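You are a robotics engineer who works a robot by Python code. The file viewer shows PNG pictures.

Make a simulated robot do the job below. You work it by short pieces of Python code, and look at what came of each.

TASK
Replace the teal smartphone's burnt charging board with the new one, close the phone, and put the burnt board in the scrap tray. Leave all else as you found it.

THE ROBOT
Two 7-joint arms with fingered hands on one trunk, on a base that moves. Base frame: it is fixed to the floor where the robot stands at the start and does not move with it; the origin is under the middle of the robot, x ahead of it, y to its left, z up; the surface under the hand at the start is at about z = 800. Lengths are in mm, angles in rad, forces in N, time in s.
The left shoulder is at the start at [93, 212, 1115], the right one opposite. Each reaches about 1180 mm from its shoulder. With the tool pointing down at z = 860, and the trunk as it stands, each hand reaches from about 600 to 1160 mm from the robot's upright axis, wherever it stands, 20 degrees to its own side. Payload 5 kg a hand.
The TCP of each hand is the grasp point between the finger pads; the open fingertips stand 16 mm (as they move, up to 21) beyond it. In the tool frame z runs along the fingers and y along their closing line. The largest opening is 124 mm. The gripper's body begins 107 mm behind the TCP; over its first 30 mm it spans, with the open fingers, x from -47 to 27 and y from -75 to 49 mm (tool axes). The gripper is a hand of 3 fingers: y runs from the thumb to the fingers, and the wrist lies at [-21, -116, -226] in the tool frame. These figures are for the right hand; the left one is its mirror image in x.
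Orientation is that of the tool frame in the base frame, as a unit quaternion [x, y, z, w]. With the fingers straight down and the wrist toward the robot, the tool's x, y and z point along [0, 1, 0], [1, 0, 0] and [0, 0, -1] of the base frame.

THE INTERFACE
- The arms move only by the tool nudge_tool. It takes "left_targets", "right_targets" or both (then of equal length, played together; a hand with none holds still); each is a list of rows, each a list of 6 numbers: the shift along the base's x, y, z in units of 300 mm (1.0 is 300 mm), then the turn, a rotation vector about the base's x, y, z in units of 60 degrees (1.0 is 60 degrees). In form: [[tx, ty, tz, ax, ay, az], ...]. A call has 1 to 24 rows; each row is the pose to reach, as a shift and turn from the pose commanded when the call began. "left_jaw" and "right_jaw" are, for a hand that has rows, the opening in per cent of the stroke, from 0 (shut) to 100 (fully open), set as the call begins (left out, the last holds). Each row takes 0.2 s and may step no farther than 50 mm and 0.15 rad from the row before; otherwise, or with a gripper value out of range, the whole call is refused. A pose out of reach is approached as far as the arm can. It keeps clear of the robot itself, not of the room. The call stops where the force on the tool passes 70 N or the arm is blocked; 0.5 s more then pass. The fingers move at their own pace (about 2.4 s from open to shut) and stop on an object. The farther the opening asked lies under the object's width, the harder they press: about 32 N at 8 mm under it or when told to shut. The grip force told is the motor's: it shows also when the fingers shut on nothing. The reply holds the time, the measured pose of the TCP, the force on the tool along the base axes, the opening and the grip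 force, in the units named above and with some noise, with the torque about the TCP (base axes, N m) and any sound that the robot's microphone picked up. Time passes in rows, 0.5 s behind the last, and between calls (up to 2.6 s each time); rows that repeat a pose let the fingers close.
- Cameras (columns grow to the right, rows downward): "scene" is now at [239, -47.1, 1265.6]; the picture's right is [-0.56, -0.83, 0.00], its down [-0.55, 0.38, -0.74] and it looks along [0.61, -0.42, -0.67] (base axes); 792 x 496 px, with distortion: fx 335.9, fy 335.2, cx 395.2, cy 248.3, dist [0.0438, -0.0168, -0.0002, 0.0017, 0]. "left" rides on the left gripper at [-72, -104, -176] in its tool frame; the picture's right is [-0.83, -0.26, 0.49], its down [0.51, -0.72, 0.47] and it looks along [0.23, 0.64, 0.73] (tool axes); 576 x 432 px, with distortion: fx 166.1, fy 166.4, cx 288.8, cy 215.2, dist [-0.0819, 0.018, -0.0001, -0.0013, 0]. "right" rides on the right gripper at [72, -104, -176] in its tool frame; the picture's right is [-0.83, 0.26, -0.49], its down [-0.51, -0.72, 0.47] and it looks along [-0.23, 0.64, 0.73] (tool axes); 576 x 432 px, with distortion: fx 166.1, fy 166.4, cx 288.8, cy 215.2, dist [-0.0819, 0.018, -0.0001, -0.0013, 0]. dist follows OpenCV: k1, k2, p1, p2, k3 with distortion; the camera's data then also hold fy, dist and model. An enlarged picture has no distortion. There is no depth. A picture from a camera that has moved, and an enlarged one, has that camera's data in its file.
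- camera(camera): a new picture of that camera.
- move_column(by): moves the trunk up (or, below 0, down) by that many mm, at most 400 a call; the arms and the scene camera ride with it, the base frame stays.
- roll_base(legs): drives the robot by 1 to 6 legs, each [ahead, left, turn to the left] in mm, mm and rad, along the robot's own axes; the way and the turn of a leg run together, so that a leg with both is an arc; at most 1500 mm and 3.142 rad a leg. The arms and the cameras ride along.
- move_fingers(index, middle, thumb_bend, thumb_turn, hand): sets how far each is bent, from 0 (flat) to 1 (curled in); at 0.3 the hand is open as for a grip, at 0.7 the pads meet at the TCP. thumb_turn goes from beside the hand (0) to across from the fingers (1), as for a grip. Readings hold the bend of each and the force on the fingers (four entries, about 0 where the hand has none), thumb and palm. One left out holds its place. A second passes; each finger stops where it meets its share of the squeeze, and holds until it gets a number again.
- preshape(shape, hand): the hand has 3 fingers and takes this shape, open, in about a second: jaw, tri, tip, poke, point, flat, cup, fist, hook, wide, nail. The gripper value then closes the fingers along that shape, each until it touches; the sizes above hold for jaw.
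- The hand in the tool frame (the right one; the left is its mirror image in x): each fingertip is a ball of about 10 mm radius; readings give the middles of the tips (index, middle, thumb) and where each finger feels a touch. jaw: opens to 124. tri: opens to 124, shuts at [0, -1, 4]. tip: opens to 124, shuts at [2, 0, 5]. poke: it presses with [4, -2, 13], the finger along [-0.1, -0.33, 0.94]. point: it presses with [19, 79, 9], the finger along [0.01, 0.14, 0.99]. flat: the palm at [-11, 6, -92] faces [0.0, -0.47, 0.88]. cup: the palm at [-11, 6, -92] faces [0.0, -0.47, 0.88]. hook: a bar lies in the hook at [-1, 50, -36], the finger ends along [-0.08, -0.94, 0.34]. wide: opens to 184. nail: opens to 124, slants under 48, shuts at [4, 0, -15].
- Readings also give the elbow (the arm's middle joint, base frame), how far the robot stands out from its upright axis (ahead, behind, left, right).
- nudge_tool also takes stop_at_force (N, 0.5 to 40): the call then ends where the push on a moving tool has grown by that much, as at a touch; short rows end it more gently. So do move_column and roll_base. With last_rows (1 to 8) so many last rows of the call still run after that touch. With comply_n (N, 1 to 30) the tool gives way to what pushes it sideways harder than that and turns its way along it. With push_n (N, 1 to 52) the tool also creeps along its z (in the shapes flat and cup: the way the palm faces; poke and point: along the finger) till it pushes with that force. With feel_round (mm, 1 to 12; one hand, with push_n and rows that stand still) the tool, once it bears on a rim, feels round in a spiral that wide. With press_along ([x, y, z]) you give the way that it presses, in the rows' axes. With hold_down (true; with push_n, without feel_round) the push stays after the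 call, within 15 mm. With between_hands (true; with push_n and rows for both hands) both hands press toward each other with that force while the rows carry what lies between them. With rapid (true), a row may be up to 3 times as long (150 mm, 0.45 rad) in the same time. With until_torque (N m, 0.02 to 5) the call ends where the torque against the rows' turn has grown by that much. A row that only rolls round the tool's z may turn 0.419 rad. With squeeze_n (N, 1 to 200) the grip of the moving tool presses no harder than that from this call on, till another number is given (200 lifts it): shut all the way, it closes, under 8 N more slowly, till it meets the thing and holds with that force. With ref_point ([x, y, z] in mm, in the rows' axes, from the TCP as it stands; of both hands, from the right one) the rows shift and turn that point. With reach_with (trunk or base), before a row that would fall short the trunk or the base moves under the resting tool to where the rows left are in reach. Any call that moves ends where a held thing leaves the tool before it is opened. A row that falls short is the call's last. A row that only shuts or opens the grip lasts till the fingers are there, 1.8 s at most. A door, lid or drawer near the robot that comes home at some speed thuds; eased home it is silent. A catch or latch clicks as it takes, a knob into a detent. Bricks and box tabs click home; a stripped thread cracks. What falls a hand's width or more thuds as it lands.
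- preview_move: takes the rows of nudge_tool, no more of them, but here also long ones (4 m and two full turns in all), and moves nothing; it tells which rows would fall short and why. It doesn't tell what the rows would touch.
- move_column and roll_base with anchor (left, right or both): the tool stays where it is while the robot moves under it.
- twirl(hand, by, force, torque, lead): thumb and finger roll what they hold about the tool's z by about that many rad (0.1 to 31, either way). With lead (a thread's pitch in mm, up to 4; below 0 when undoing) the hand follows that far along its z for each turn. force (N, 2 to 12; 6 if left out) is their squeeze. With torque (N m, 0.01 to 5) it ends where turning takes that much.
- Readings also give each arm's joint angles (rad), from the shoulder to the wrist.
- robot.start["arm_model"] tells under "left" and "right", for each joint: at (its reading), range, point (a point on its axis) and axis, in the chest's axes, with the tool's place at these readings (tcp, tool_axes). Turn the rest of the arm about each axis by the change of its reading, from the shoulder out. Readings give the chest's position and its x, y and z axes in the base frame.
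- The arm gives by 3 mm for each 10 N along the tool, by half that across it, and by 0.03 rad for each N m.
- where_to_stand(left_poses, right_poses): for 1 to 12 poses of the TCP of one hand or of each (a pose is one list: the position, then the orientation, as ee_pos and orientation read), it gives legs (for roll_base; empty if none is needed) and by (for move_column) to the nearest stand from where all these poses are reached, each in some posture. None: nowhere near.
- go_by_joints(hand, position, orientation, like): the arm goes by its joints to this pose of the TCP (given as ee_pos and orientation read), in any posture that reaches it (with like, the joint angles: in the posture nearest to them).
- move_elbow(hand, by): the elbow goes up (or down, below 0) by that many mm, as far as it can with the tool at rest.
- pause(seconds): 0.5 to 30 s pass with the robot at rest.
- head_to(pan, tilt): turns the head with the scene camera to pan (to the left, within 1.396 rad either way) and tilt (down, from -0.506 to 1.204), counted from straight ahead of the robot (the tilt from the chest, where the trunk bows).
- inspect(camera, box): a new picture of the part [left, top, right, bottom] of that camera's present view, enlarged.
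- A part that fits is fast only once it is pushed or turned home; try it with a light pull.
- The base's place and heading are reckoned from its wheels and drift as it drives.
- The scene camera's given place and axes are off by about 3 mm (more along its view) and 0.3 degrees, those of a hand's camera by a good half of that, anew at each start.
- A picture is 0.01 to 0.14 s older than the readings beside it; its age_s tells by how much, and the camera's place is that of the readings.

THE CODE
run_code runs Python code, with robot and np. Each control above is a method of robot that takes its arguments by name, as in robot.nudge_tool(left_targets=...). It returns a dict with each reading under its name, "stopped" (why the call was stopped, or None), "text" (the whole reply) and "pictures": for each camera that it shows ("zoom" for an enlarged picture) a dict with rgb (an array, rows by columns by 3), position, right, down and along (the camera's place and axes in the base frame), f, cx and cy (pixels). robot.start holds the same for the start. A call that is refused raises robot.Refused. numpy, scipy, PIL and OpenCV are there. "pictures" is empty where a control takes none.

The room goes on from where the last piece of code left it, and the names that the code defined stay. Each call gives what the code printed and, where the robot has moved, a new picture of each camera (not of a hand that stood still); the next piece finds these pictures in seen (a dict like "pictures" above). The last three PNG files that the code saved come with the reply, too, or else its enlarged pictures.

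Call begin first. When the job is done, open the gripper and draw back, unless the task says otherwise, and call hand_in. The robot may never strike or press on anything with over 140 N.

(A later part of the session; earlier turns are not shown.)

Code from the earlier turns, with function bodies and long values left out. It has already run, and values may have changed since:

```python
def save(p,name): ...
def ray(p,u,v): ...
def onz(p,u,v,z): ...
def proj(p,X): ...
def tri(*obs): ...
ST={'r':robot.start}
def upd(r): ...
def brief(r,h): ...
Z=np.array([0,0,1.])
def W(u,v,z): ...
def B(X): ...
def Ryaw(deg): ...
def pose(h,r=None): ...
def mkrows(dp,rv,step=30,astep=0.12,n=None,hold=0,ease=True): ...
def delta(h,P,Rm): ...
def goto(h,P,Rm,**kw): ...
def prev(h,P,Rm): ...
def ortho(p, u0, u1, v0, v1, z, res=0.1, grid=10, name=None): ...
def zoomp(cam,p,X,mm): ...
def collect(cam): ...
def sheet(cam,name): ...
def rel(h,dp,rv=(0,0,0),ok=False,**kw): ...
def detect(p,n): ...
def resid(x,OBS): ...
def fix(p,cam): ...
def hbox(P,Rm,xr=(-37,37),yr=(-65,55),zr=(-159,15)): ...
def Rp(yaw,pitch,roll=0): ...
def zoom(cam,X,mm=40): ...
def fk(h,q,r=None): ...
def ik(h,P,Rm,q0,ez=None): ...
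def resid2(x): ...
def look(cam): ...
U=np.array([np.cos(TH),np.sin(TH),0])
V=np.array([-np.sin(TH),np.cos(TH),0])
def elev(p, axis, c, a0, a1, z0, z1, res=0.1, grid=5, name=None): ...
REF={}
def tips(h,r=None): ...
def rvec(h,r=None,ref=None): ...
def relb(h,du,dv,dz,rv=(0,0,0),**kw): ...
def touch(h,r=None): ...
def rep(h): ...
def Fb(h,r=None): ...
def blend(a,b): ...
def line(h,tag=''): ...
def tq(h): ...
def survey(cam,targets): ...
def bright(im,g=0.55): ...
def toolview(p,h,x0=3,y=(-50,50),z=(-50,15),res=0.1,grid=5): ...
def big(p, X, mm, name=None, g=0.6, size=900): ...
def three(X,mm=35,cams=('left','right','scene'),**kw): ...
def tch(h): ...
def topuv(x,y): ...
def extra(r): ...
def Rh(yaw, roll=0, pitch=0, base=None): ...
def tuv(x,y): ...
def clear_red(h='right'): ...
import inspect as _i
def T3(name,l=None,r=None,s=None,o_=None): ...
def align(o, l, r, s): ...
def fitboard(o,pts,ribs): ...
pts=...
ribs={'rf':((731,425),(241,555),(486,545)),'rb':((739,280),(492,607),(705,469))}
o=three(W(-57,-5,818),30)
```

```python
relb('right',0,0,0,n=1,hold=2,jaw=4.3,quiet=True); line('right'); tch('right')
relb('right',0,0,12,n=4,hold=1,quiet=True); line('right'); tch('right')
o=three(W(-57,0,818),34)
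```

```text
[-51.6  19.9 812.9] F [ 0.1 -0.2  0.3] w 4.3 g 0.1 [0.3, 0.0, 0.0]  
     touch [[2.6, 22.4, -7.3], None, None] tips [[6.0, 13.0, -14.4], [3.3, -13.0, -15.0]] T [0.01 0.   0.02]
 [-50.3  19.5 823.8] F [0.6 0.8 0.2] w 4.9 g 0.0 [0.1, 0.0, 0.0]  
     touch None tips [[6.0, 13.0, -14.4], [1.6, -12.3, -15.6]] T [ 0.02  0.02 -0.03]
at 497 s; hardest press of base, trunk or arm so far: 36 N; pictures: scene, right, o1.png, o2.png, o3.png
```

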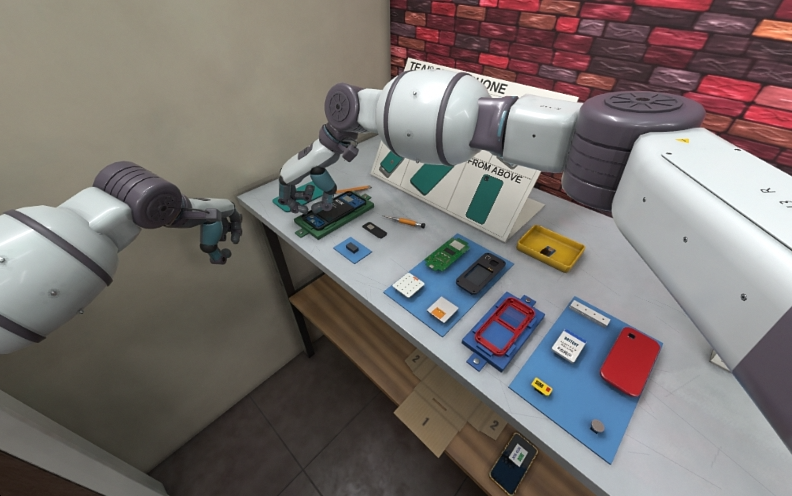

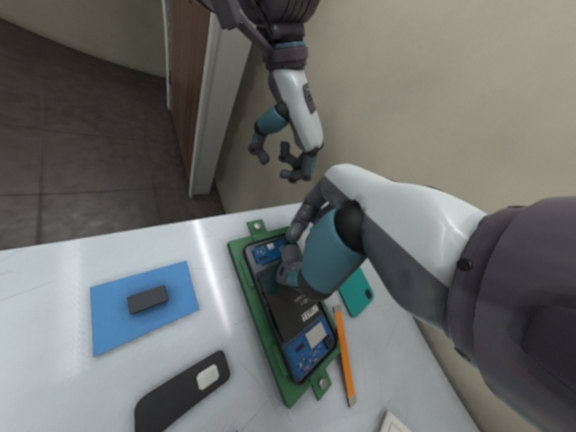

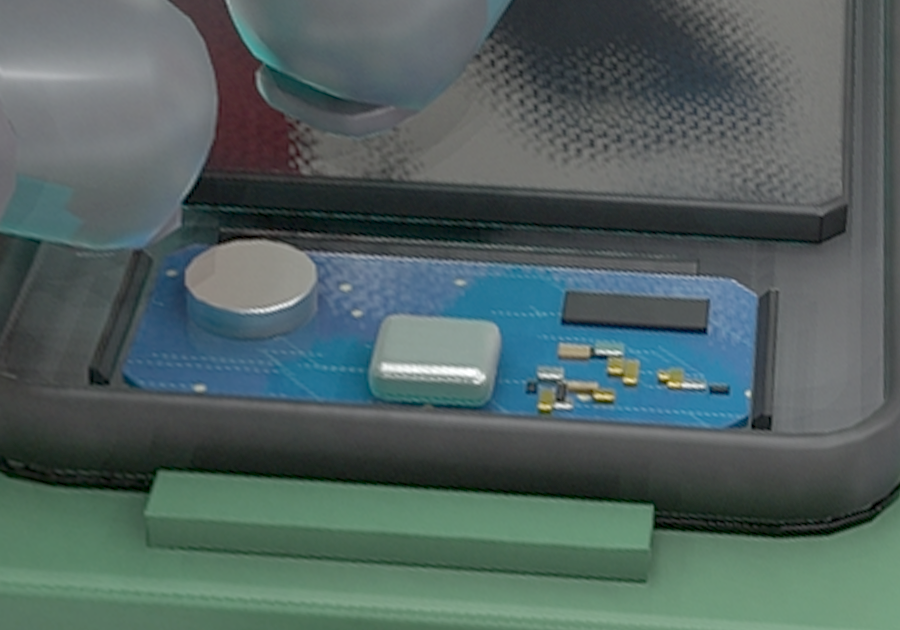

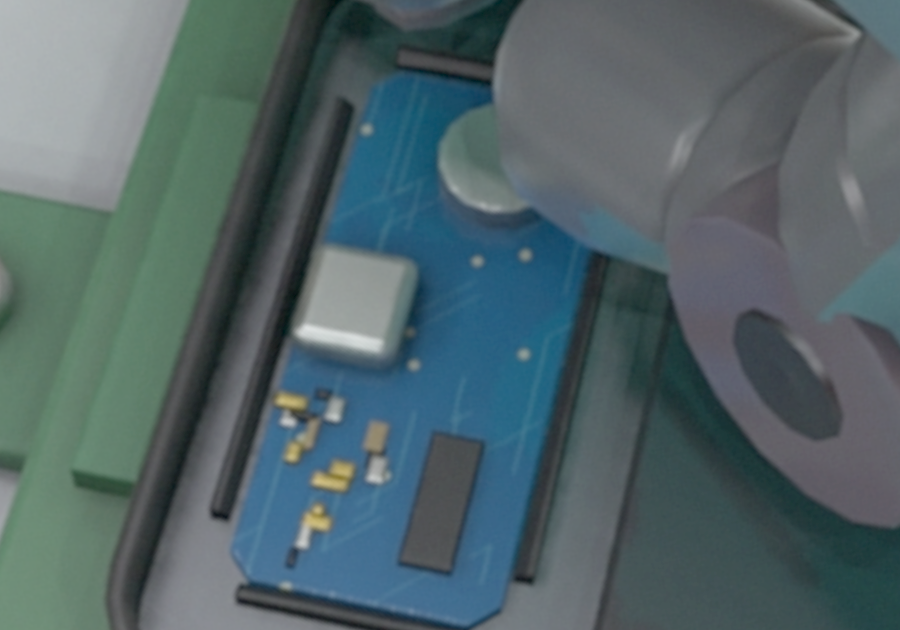

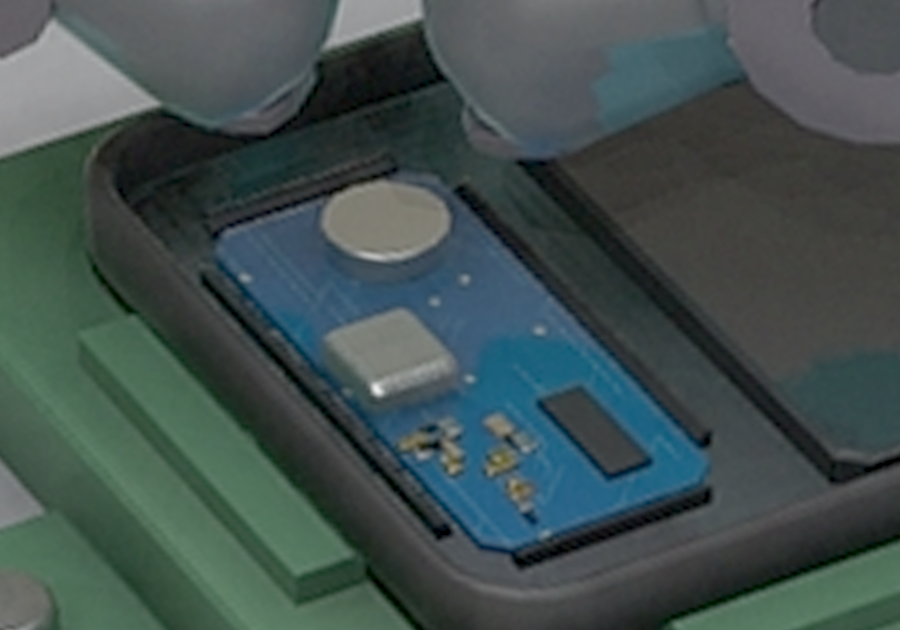

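```python
pts={'vA':((200,388),(366,129),(245,277)),'vB':((357,313),(477,262),(434,302)),'vC':((460,283),(523,355),(540,330)),'vD':((748,395),(286,585),(545,535)),
 'sfl':((562,319),(432,432),(539,400)),'sbl':((566,291),(485,441),(581,385)),'sbr':((709,300),(449,574),(651,460)),'sfr':((707,328),(399,563),(608,475))}
ribs={'rf':((763,419),(240,592),(515,553)),'rb':((773,292),None,(708,488))}
fb=fitboard(o,pts,ribs)
REF['new_board_in']=o
relb('right',7.0,-8.0,-3,n=3,hold=2,jaw=0,squeeze_n=3,quiet=True); line('right'); tch('right')
o=three(W(-57,0,818),34)
```

```text
rot [-0.1   0.37  0.2 ] res [0.03 0.02 0.07 0.09 0.07 0.11 0.08 0.04]
right edge - seat [0.31 0.11 0.16]
coin - seat [0.17 0.12 0.08]
 [-46.   10.2 821.4] F [-0.2 -0.1  0. ] w 0.1 g 2.6 [0.1, 0.0, 0.0]  
     touch None tips [[5.6, 7.9, -14.3], [3.1, -8.8, -17.1]] T [ 0.    0.   -0.02]
at 498 s; hardest press of base, trunk or arm so far: 36 N; pictures: scene, right, o1.png, o2.png, o3.png
```

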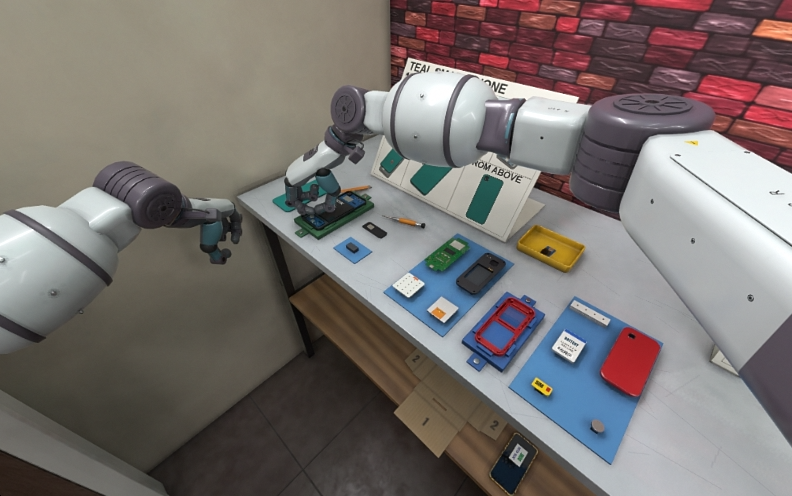

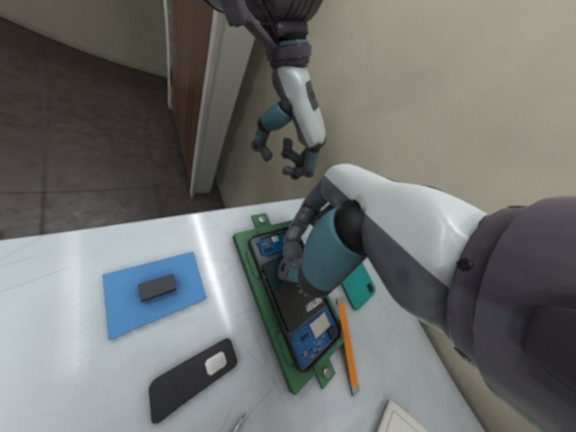

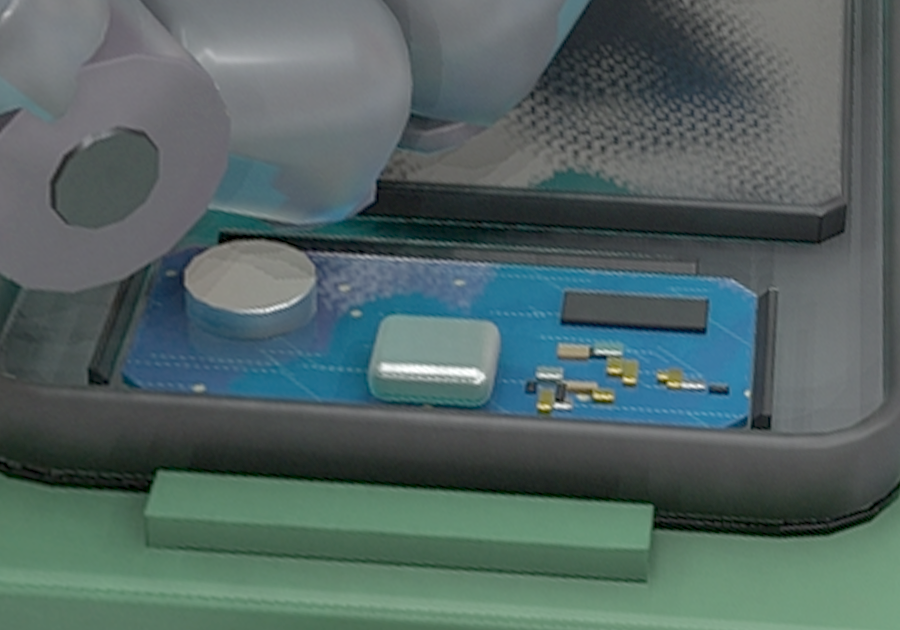

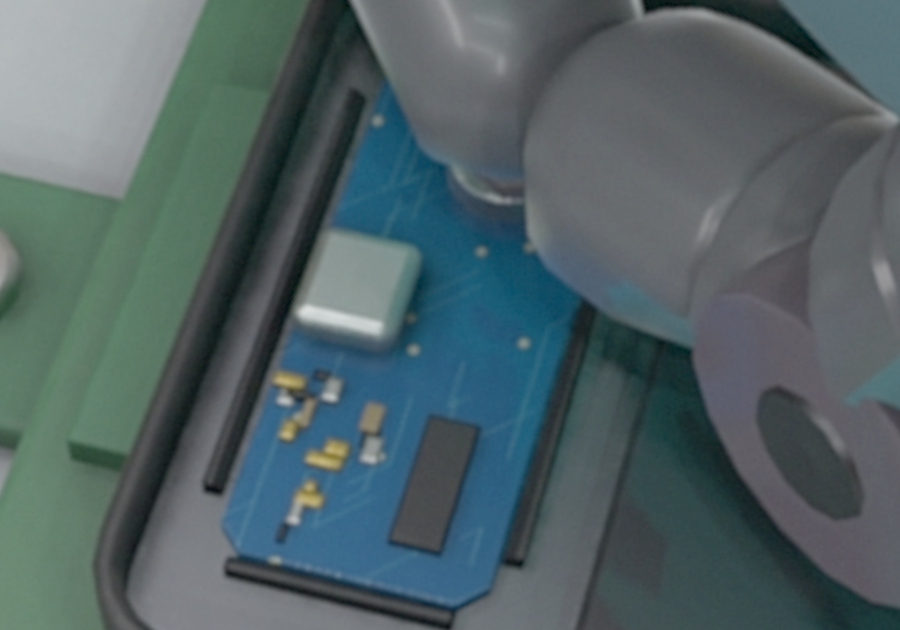

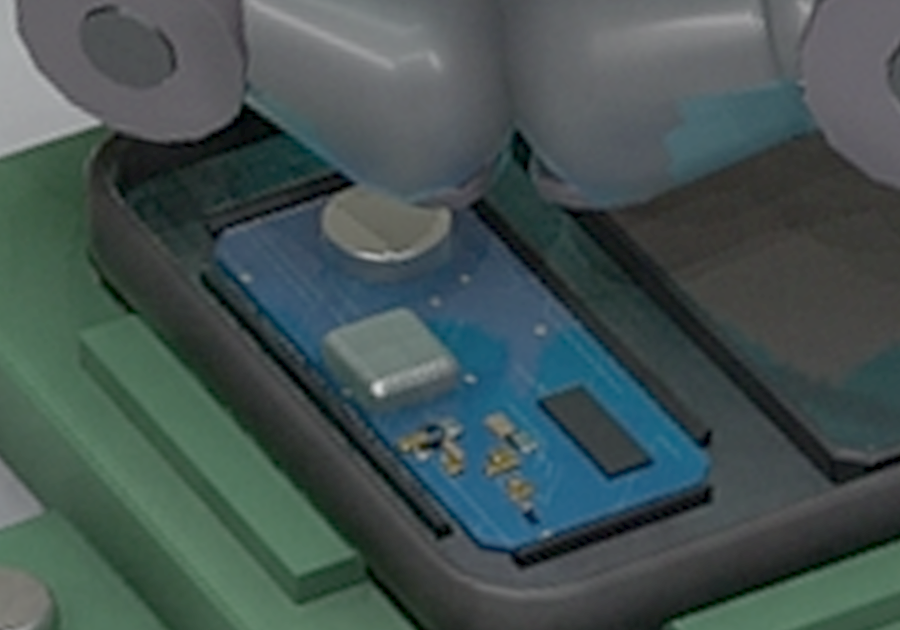

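```python
relb('right',-1.5,2.0,-3,n=2,hold=1,quiet=True); line('right')
r=relb('right',0,0,-9,n=9,hold=1,stop_at_force=5,quiet=True,ok=True); line('right'); tch('right')
r=upd(robot.pause(seconds=0.5)); line('right'); tch('right')
o=three(W(-57,0,818),34,cams=('left',))
relb('right',0,0,14,n=4,hold=1,quiet=True); line('right'); tch('right')
z=zoom('left',W(-57,0,818),mm=34*1.15); big(z,W(-57,0,818),34,name='o2.png');
```

```text
[-45.7  12.6 817.5] F [-1.1 -0.4 -0.9] w 0.1 g 3.5 [0.0, 0.0, 0.0]  
 [-46.3  12.9 814. ] F [-0.1  1.2  0.6] w 0.1 g 2.9 [0.0, 0.0, 0.1]  stopped in row 9 (right hand): the force on the tool changed by as much as was asked; the 
     touch None tips [[5.6, 7.9, -14.3], [3.1, -8.8, -17.1]] T [-0.02  0.01  0.02]
 [-46.4  13.  813.9] F [0.7 0.2 2. ] w 0.1 g 2.6 [0.0, 0.0, 0.0]  
     touch None tips [[6.2, 7.9, -15.0], [3.1, -8.8, -17.1]] T [0.01 0.03 0.01]
 [-44.6  12.4 827. ] F [-0.9 -0.1 -0.4] w 0.1 g 3.4 [0.0, 0.0, 0.0]  
     touch None tips [[5.6, 7.5, -13.3], [3.1, -8.8, -17.1]] T [ 0.03 -0.01 -0.02]
at 503 s; hardest press of base, trunk or arm so far: 36 N; pictures: scene, right, o1.png, o2.png
```

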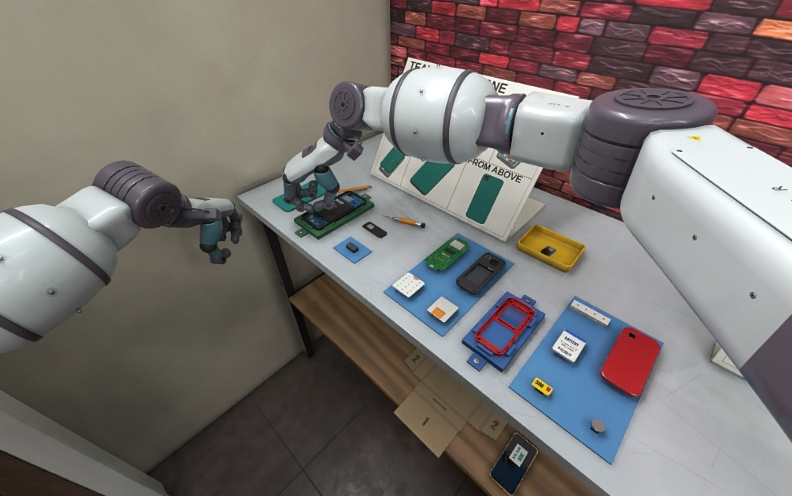

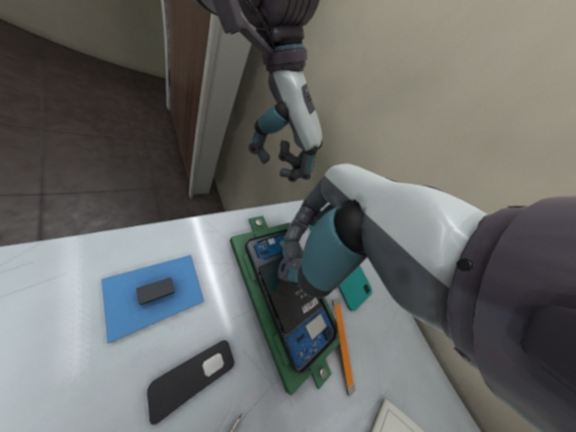

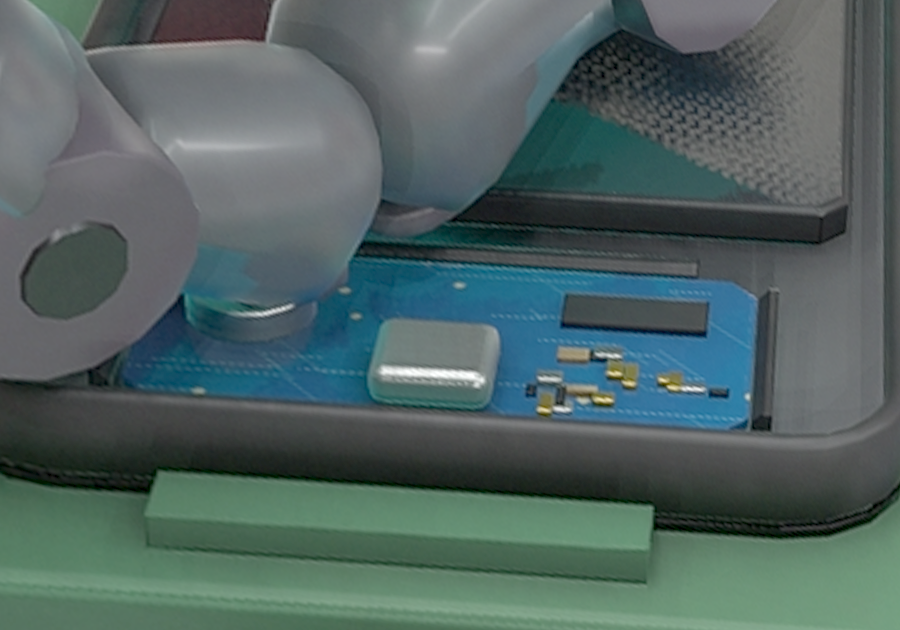

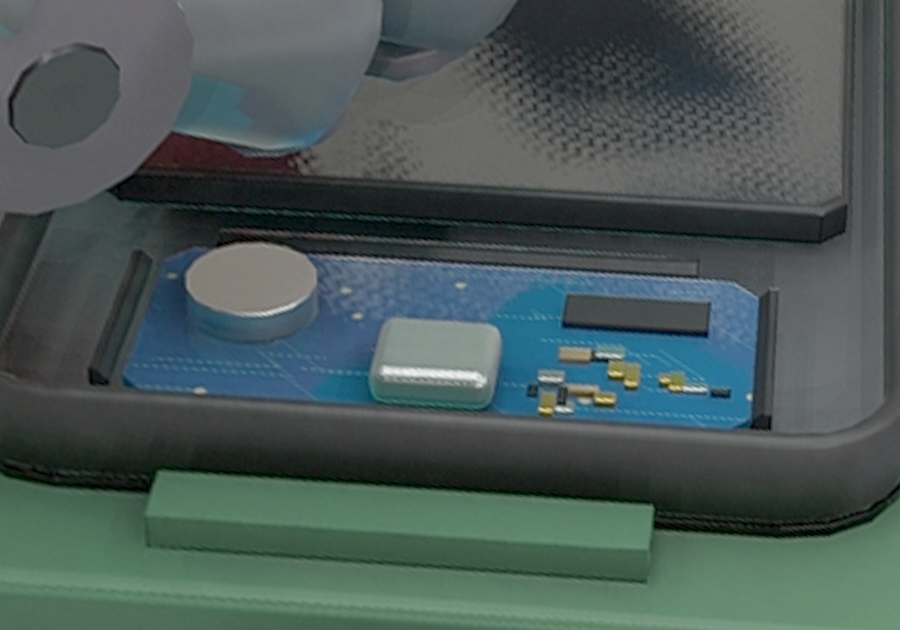

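```python
relb('right',0,0,45,n=3,quiet=True,jaw=12); line('right')
prev('right',W(95,40,865),Rh(-16))
goto('right',W(95,40,865),Rh(-16),step=25,astep=0.12,hold=1,quiet=True); line('right'); print(ST['r']['right_joint angles'])
o=three(W(88,42,812),70)
```

```text
[-45.   12.8 873.5] F [-0.2 -0.3  0.4] w 13.7 g 0.0 [0.0, 0.0, 0.0]  
every row is in reach
right fingertips at the last pose, as now bent (base frame): [[905.0, -151.0, 878.0], [890.0, -174.0, 920.0], [871.0, -164.0, 880.0]]
 [ 94.6  38.9 863. ] F [ 0.4  0.3 -0.7] w 13.8 g 0.1 [0.0, 0.0, 0.0]  
[2.314, 0.468, -1.957, 1.215, 1.457, -0.745, 0.6]
at 507 s; hardest press of base, trunk or arm so far: 36 N; pictures: scene, right, o1.png, o2.png, o3.png
```

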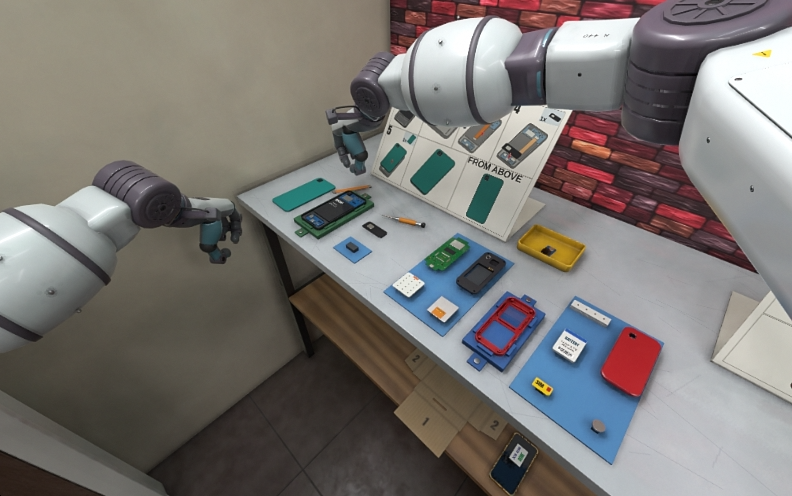

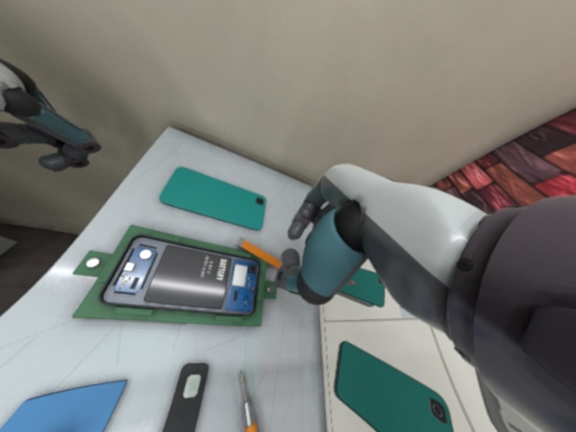

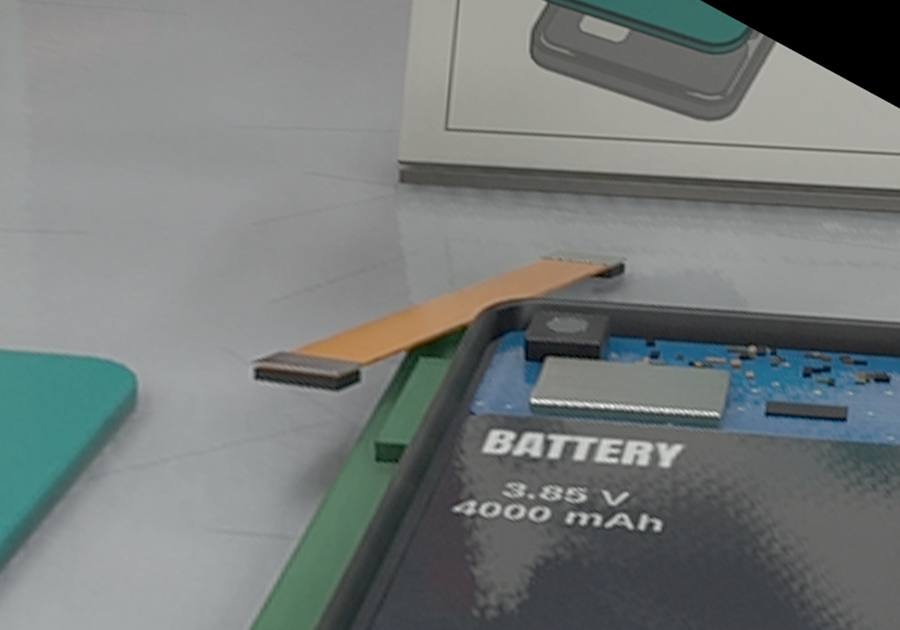

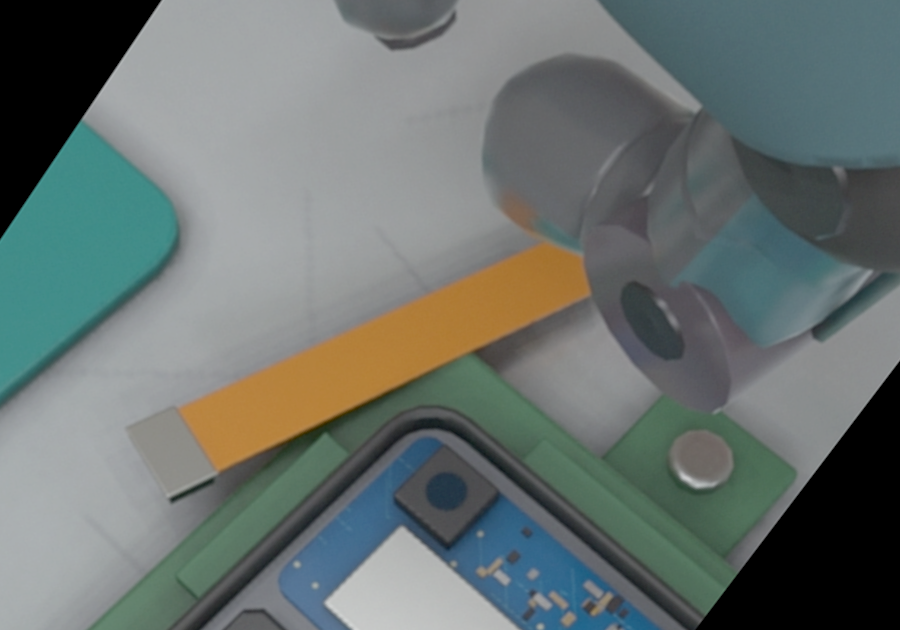

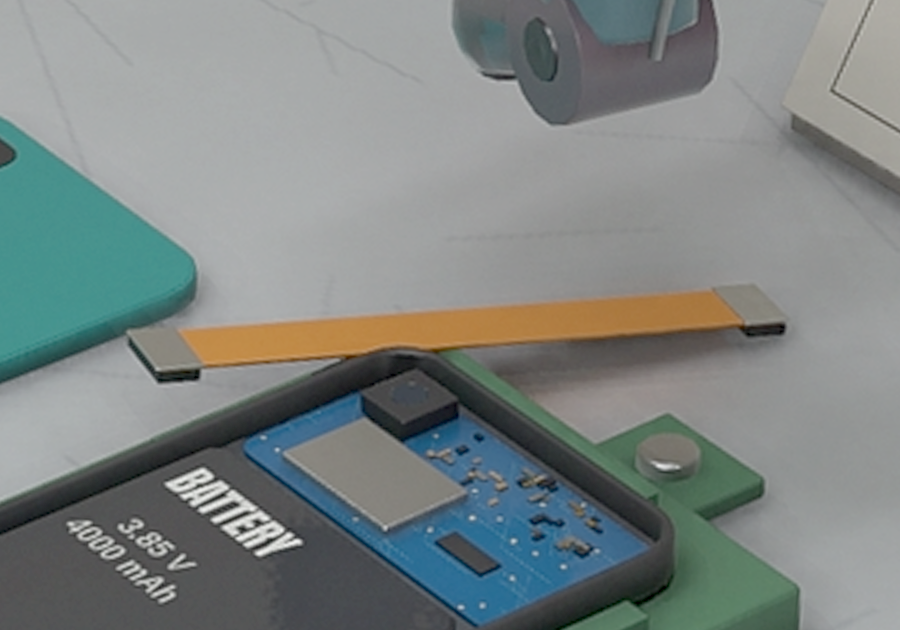

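```python
oa=align(o,(341,372),(168,497),(153,368)); K=dict(o_=oa)
n1=T3('near end +v',(254,361),(127,428),(127,331),**K);n2=T3('near inner +v',(277,352),(177,407),(178,328),**K);n3=T3('near inner -v',(360,365),(216,472),(203,366),**K);n4=T3('near end -v',(341,372),(168,497),(153,368),**K)
f1=T3('far inner +v',(540,259),None,(712,288),**K);f2=T3('far end +v',(556,253),None,(753,285),**K);f3=T3('far end -v',(626,259),None,(788,320),**K);f4=T3('far inner -v',(610,265),None,(747,324),**K)
T3('bolt',None,(702,456),(667,452),**K); T3('jig corner',None,(474,355),(462,352),**K)
T3('shield c',(531,397),(327,604),(285,453),**K);T3('shield d',(546,358),(402,528),(361,419),**K)
nc=(n1+n2+n3+n4)/4; fc=(f1+f2+f3+f4)/4; d=fc-nc
print(nc,fc,np.linalg.norm(d),'yaw',np.rad2deg(np.arctan2(d[1],d[0])),'pitch',np.rad2deg(np.arcsin(d[2]/np.linalg.norm(d))))
print('card', T3('card corner',(399,163),None,(781,107),**K))
print(ST['r']['right_fingertips'])
```

```text
near end +v [ 39.1   59.34 822.28] [0.4, 0.28, 0.4]
near inner +v [ 46.99  57.77 820.45] [0.89, 0.7, 0.8]
near inner -v [ 43.42  45.53 821.13] [0.36, 0.34, 0.42]
near end -v [ 35.47  46.6  823.37] [0.0, 0.0, 0.0]
far inner +v [137.03  35.54 804.27] [0.23, 0.23]
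far end +v [144.23  33.78 802.97] [0.25, 0.25]
far end -v [140.55  20.86 804.11] [0.16, 0.16]
far inner -v [133.52  22.74 805.26] [0.26, 0.26]
bolt [ 97.67  -0.9  807.79] [0.22, 0.22]
jig corner [ 84.95  34.09 813.07] [0.01, 0.01]
shield c [ 40.78  21.01 819.35] [0.68, 0.52, 0.45]
shield d [ 55.63  21.38 819.13] [0.59, 0.53, 0.13]
[ 41.24  52.31 821.81] [138.83  28.23 804.15] 102.05291934827208 yaw -13.863681038965648 pitch -9.96234493254681
card corner [181.43  70.42 806.03] [0.3, 0.3]
card [181.43  70.42 806.03]
[[4.7, 17.3, -14.0], [-13.0, -3.9, -57.1], [1.8, -19.7, -16.7]]
at 507 s; hardest press of base, trunk or arm so far: 36 N; pictures: none, as the robot has not moved
```

```python
RF=Rh(-13.9,0,10)
G=W(105,36.5,809.65)
E3=-RF[:,2]; E1=-RF[:,0]; E2=RF[:,1]
PF=G-RF@np.array([5,-0.5,-8])
print(B(PF).round(1))
prev('right',PF,RF)
goto('right',PF+30*E3,RF,step=15,astep=0.08,hold=0,jaw=9,quiet=True); line('right')
goto('right',PF+13*E3,RF,step=6,hold=1,quiet=True,stop_at_force=4); line('right'); tch('right'); print(ST['r']['right_joint angles'], rvec('right',ref=RF))
o=three(G+5*Z,35)
```

```text
[108.6  36.1 800.9]
every row is in reach
right fingertips at the last pose, as now bent (base frame): [[911.0, -166.0, 816.0], [899.0, -196.0, 855.0], [877.0, -180.0, 819.0]]
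 [112.8  36.7 830.7] F [ 0.5  1.  -0.7] w 11.3 g 0.1 [0.0, 0.0, 0.1]  
 [109.3  35.  813.5] F [ 0.  -0.4 -0.4] w 11.3 g 0.1 [0.0, 0.0, 0.0]  
     touch None tips [[4.9, 15.9, -14.3], [2.6, -16.5, -16.0]] T [0.01 0.03 0.01]
[2.183, 0.508, -1.85, 1.114, 1.667, -0.674, 0.346] [-0.14 -0.26  0.2 ]
at 510 s; hardest press of base, trunk or arm so far: 36 N; pictures: scene, right, o1.png, o2.png, o3.png
```

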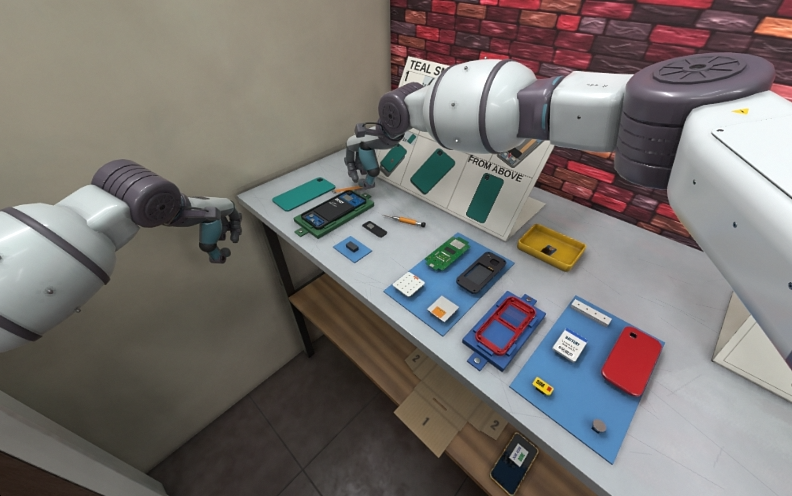

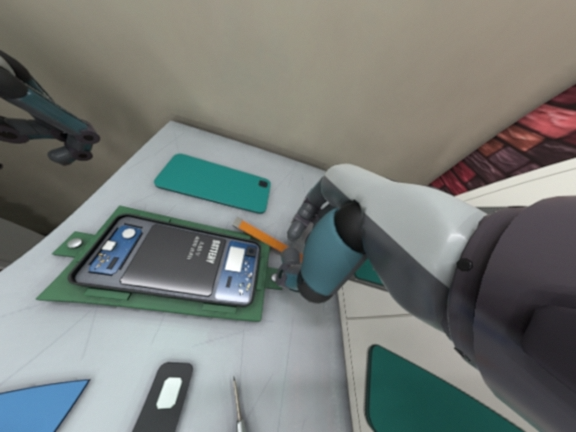

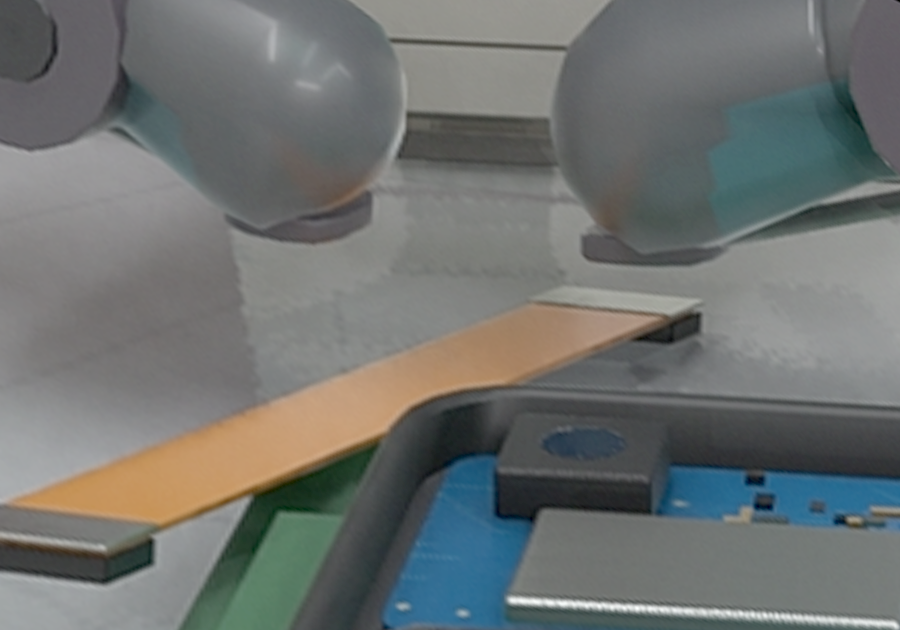

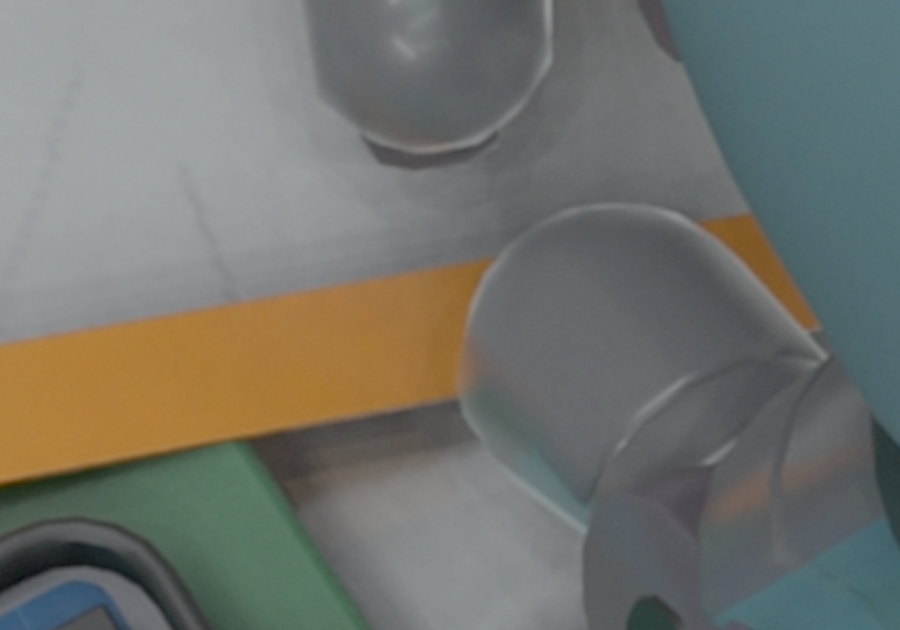

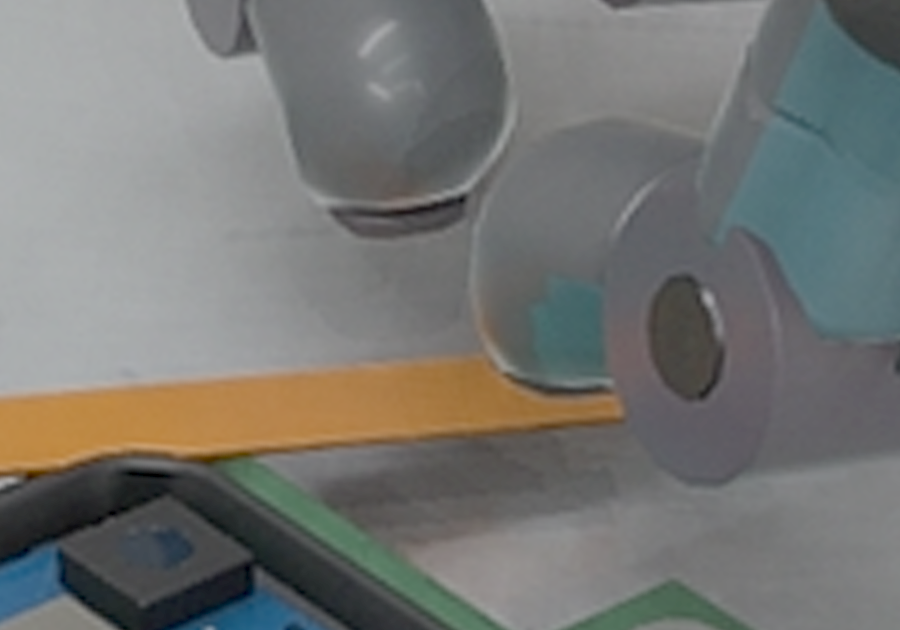

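```python
def plane(p,a,b):
    O,d1=ray(p,*a); _,d2=ray(p,*b); n=np.cross(d1,d2); n/=np.linalg.norm(n); return n,n@O
def edge_at(X0,e1,*obs):
    # point of a line (seen in several cameras) in the cross-section through X0
    A=[e1];b=[e1@X0]
    for p,a,c in obs:
        n,dd=plane(p,a,c); A.append(n); b.append(dd)
    A=np.array(A);b=np.array(b); X=np.linalg.lstsq(A,b,rcond=None)[0]
    return X,(A@X-b).round(2)
oa=align(o,(318,238),(384,162),(357,231)); K=dict(o_=oa)
Xn,e=tri((oa['left'],318,238),(oa['right'],384,162)); Xf,e2=tri((oa['left'],372,208),(oa['right'],478,152),(oa['scene'],462,218)); print(e,e2)
Fr=np.array([E1,E2,E3])
print('index far corner rel near',(Fr@(Xf-Xn)).round(2))
Xm=(Xn+Xf)/2
for nm,ob in (('+v',[(oa['left'],(5,505),(528,303)),(oa['right'],(0,345),(750,213)),(oa['scene'],(0,399),(480,357))]),('-v',[(oa['left'],(160,526),(665,318)),(oa['right'],(0,484),(822,328)),(oa['scene'],(0,474),(620,420))])):
    for s in (-15,0,15):
        X,e=edge_at(Xm+s*E1,E1,*ob); print(nm,(Fr@(X-Xm)).round(2),e)
P,Rm=pose('right'); print('nail in tool',(Rm.T@(Xn-P)).round(1),(Rm.T@(Xf-P)).round(1))
# thumb nail front seen from left, on the same cross-section
O,d=ray(oa['left'],583,246); t=(E1@(Xm-O))/(E1@d); print('thumb front',(Fr@(O+t*d-Xm)).round(2))
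```

```text
[0.0, 0.0] [0.33, 0.51, 0.66]
index far corner rel near [ 7.62 -1.4   1.42]
+v [-15.    -3.61 -10.58] [-0.    0.06  0.01 -0.06]
+v [ -0.    -3.71 -10.46] [-0.    0.08  0.01 -0.09]
+v [ 15.    -3.82 -10.33] [-0.    0.1   0.02 -0.12]
-v [-15.   -15.91  -9.97] [-0.    0.01  0.   -0.02]
-v [ -0.   -16.    -9.91] [-0.    0.04  0.   -0.05]
-v [ 15.   -16.09  -9.85] [-0.    0.07  0.01 -0.08]
nail in tool [ 7.1 11.4 -5.6] [-0.5 10.  -7. ]
thumb front [  0.   -19.95   0.9 ]
at 510 s; hardest press of base, trunk or arm so far: 36 N; pictures: none, as the robot has not moved
```

```python
rel('right',-12.4*E3,n=8,hold=2,stop_at_force=3,quiet=True,ok=True); line('right'); tch('right')
o=three(G+2*Z,25)
```

```text
[ 357.8   58.8 -143. ] F [ 0.2  0.3 -0.1] w 11.4 g 0.1 [0.1, 0.0, 0.1]  
     touch None tips [[4.9, 15.9, -14.3], [2.6, -16.5, -16.0]] T [ 0.03 -0.02  0.01]
at 512 s; hardest press of base, trunk or arm so far: 36 N; pictures: scene, right, o1.png, o2.png, o3.png
```

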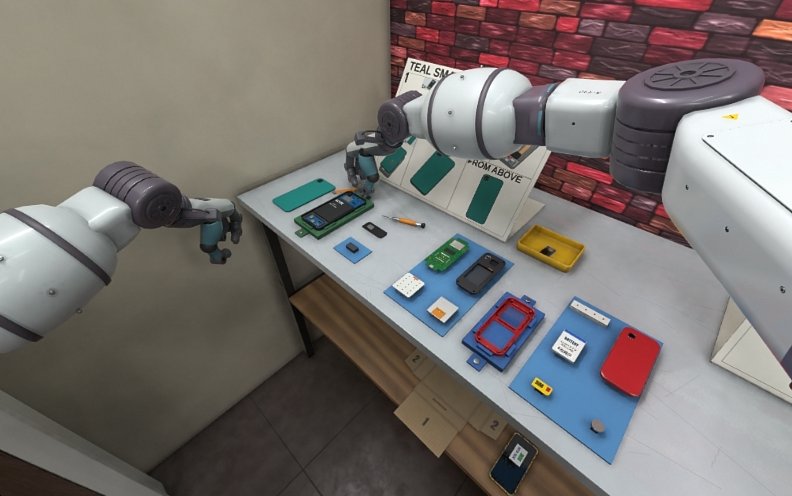

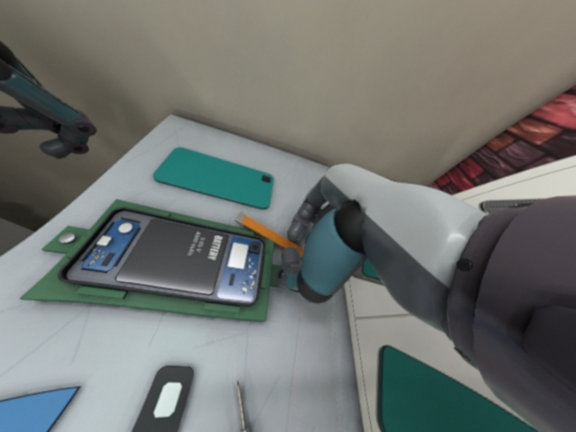

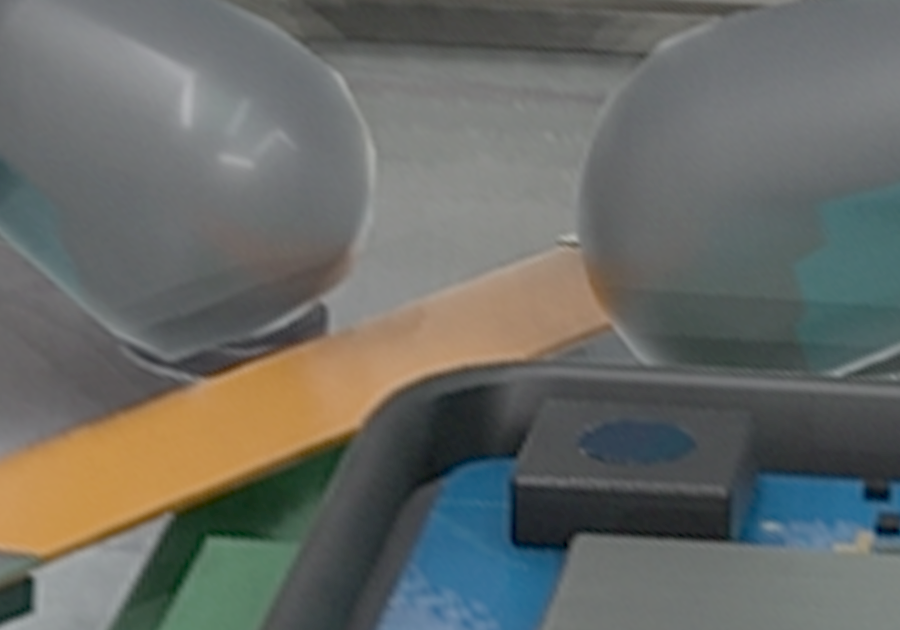

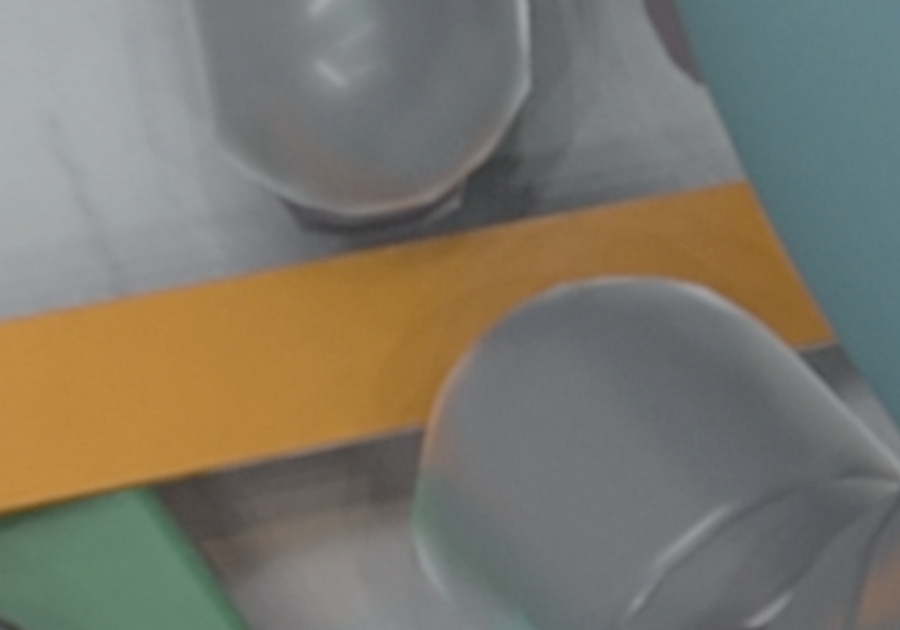

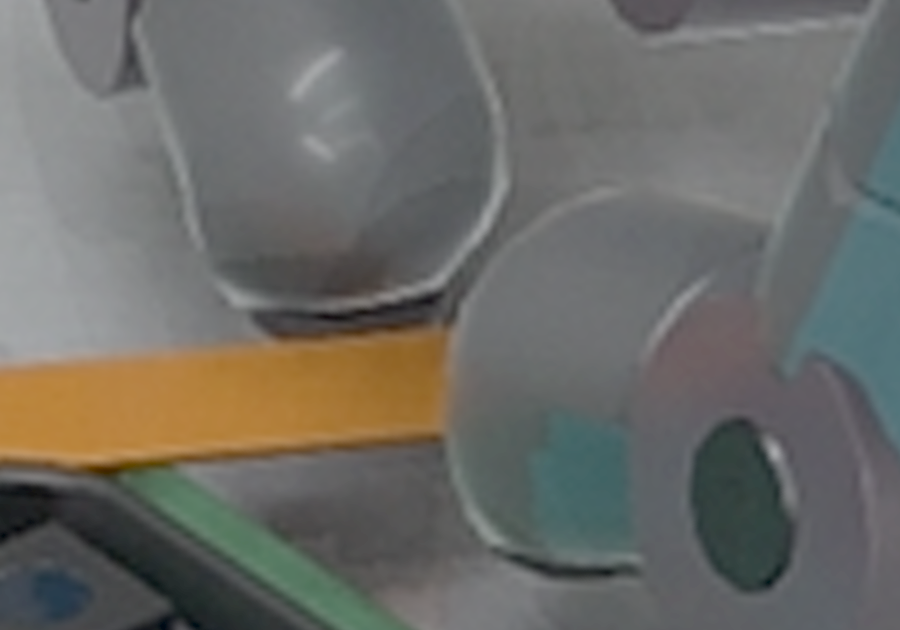

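```python
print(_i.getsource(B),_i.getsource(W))
O=G-105*U-36.5*V-809.65*Z; print(O); line('right')
def chk():
    oa=align(o,(327,304),(460,185),(445,297))
    Xf,e=tri((oa['left'],327,304),(oa['right'],460,185),(oa['scene'],445,297)); print(e)
    for nm,ob in (('+v',[(oa['left'],(0,463),(555,246)),(oa['right'],(0,322),(745,181)),(oa['scene'],(0,369),(445,322))]),('-v',[(oa['left'],(35,560),(608,325)),(oa['right'],(0,514),(835,343)),(oa['scene'],(100,467),(440,435))])):
        X,e=edge_at(Xf,E1,*ob); print(nm,(Fr@(X-Xf)).round(2),e)
chk()
```

```text
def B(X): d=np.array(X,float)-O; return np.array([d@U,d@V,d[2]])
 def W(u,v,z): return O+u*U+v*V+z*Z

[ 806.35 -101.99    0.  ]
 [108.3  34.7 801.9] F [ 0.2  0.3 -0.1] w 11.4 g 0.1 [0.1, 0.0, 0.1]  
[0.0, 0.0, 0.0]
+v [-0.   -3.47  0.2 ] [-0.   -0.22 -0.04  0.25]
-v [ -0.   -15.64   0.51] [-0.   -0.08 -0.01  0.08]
at 512 s; hardest press of base, trunk or arm so far: 36 N; pictures: none, as the robot has not moved
```

```python
rel('right',-1.6*E3,n=2,hold=1,quiet=True); line('right'); tch('right')
rel('right',0*E3,n=1,hold=4,jaw=0,squeeze_n=3,quiet=True); line('right'); tch('right')
o=three(G+2*Z,25)
```

```text
[108.9  35.1 798. ] F [ 0.1 -0.2  0.1] w 11.4 g 0.1 [0.1, 0.1, 0.1]  
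     touch None tips [[4.9, 15.9, -14.3], [2.6, -16.5, -16.0]] T [-0.01 -0.01  0.  ]
 [107.5  35.8 799.4] F [0.7 0.2 1.8] w 3.9 g 2.7 [2.1, 0.0, 1.6]  
     touch [[5.5, 4.8, -8.0], None, [3.6, -6.9, -8.5]] tips [[7.2, 8.9, -15.1], [3.1, -12.4, -16.9]] T [-0.01 -0.02 -0.03]
at 514 s; hardest press of base, trunk or arm so far: 36 N; pictures: scene, right, o1.png, o2.png, o3.png
```

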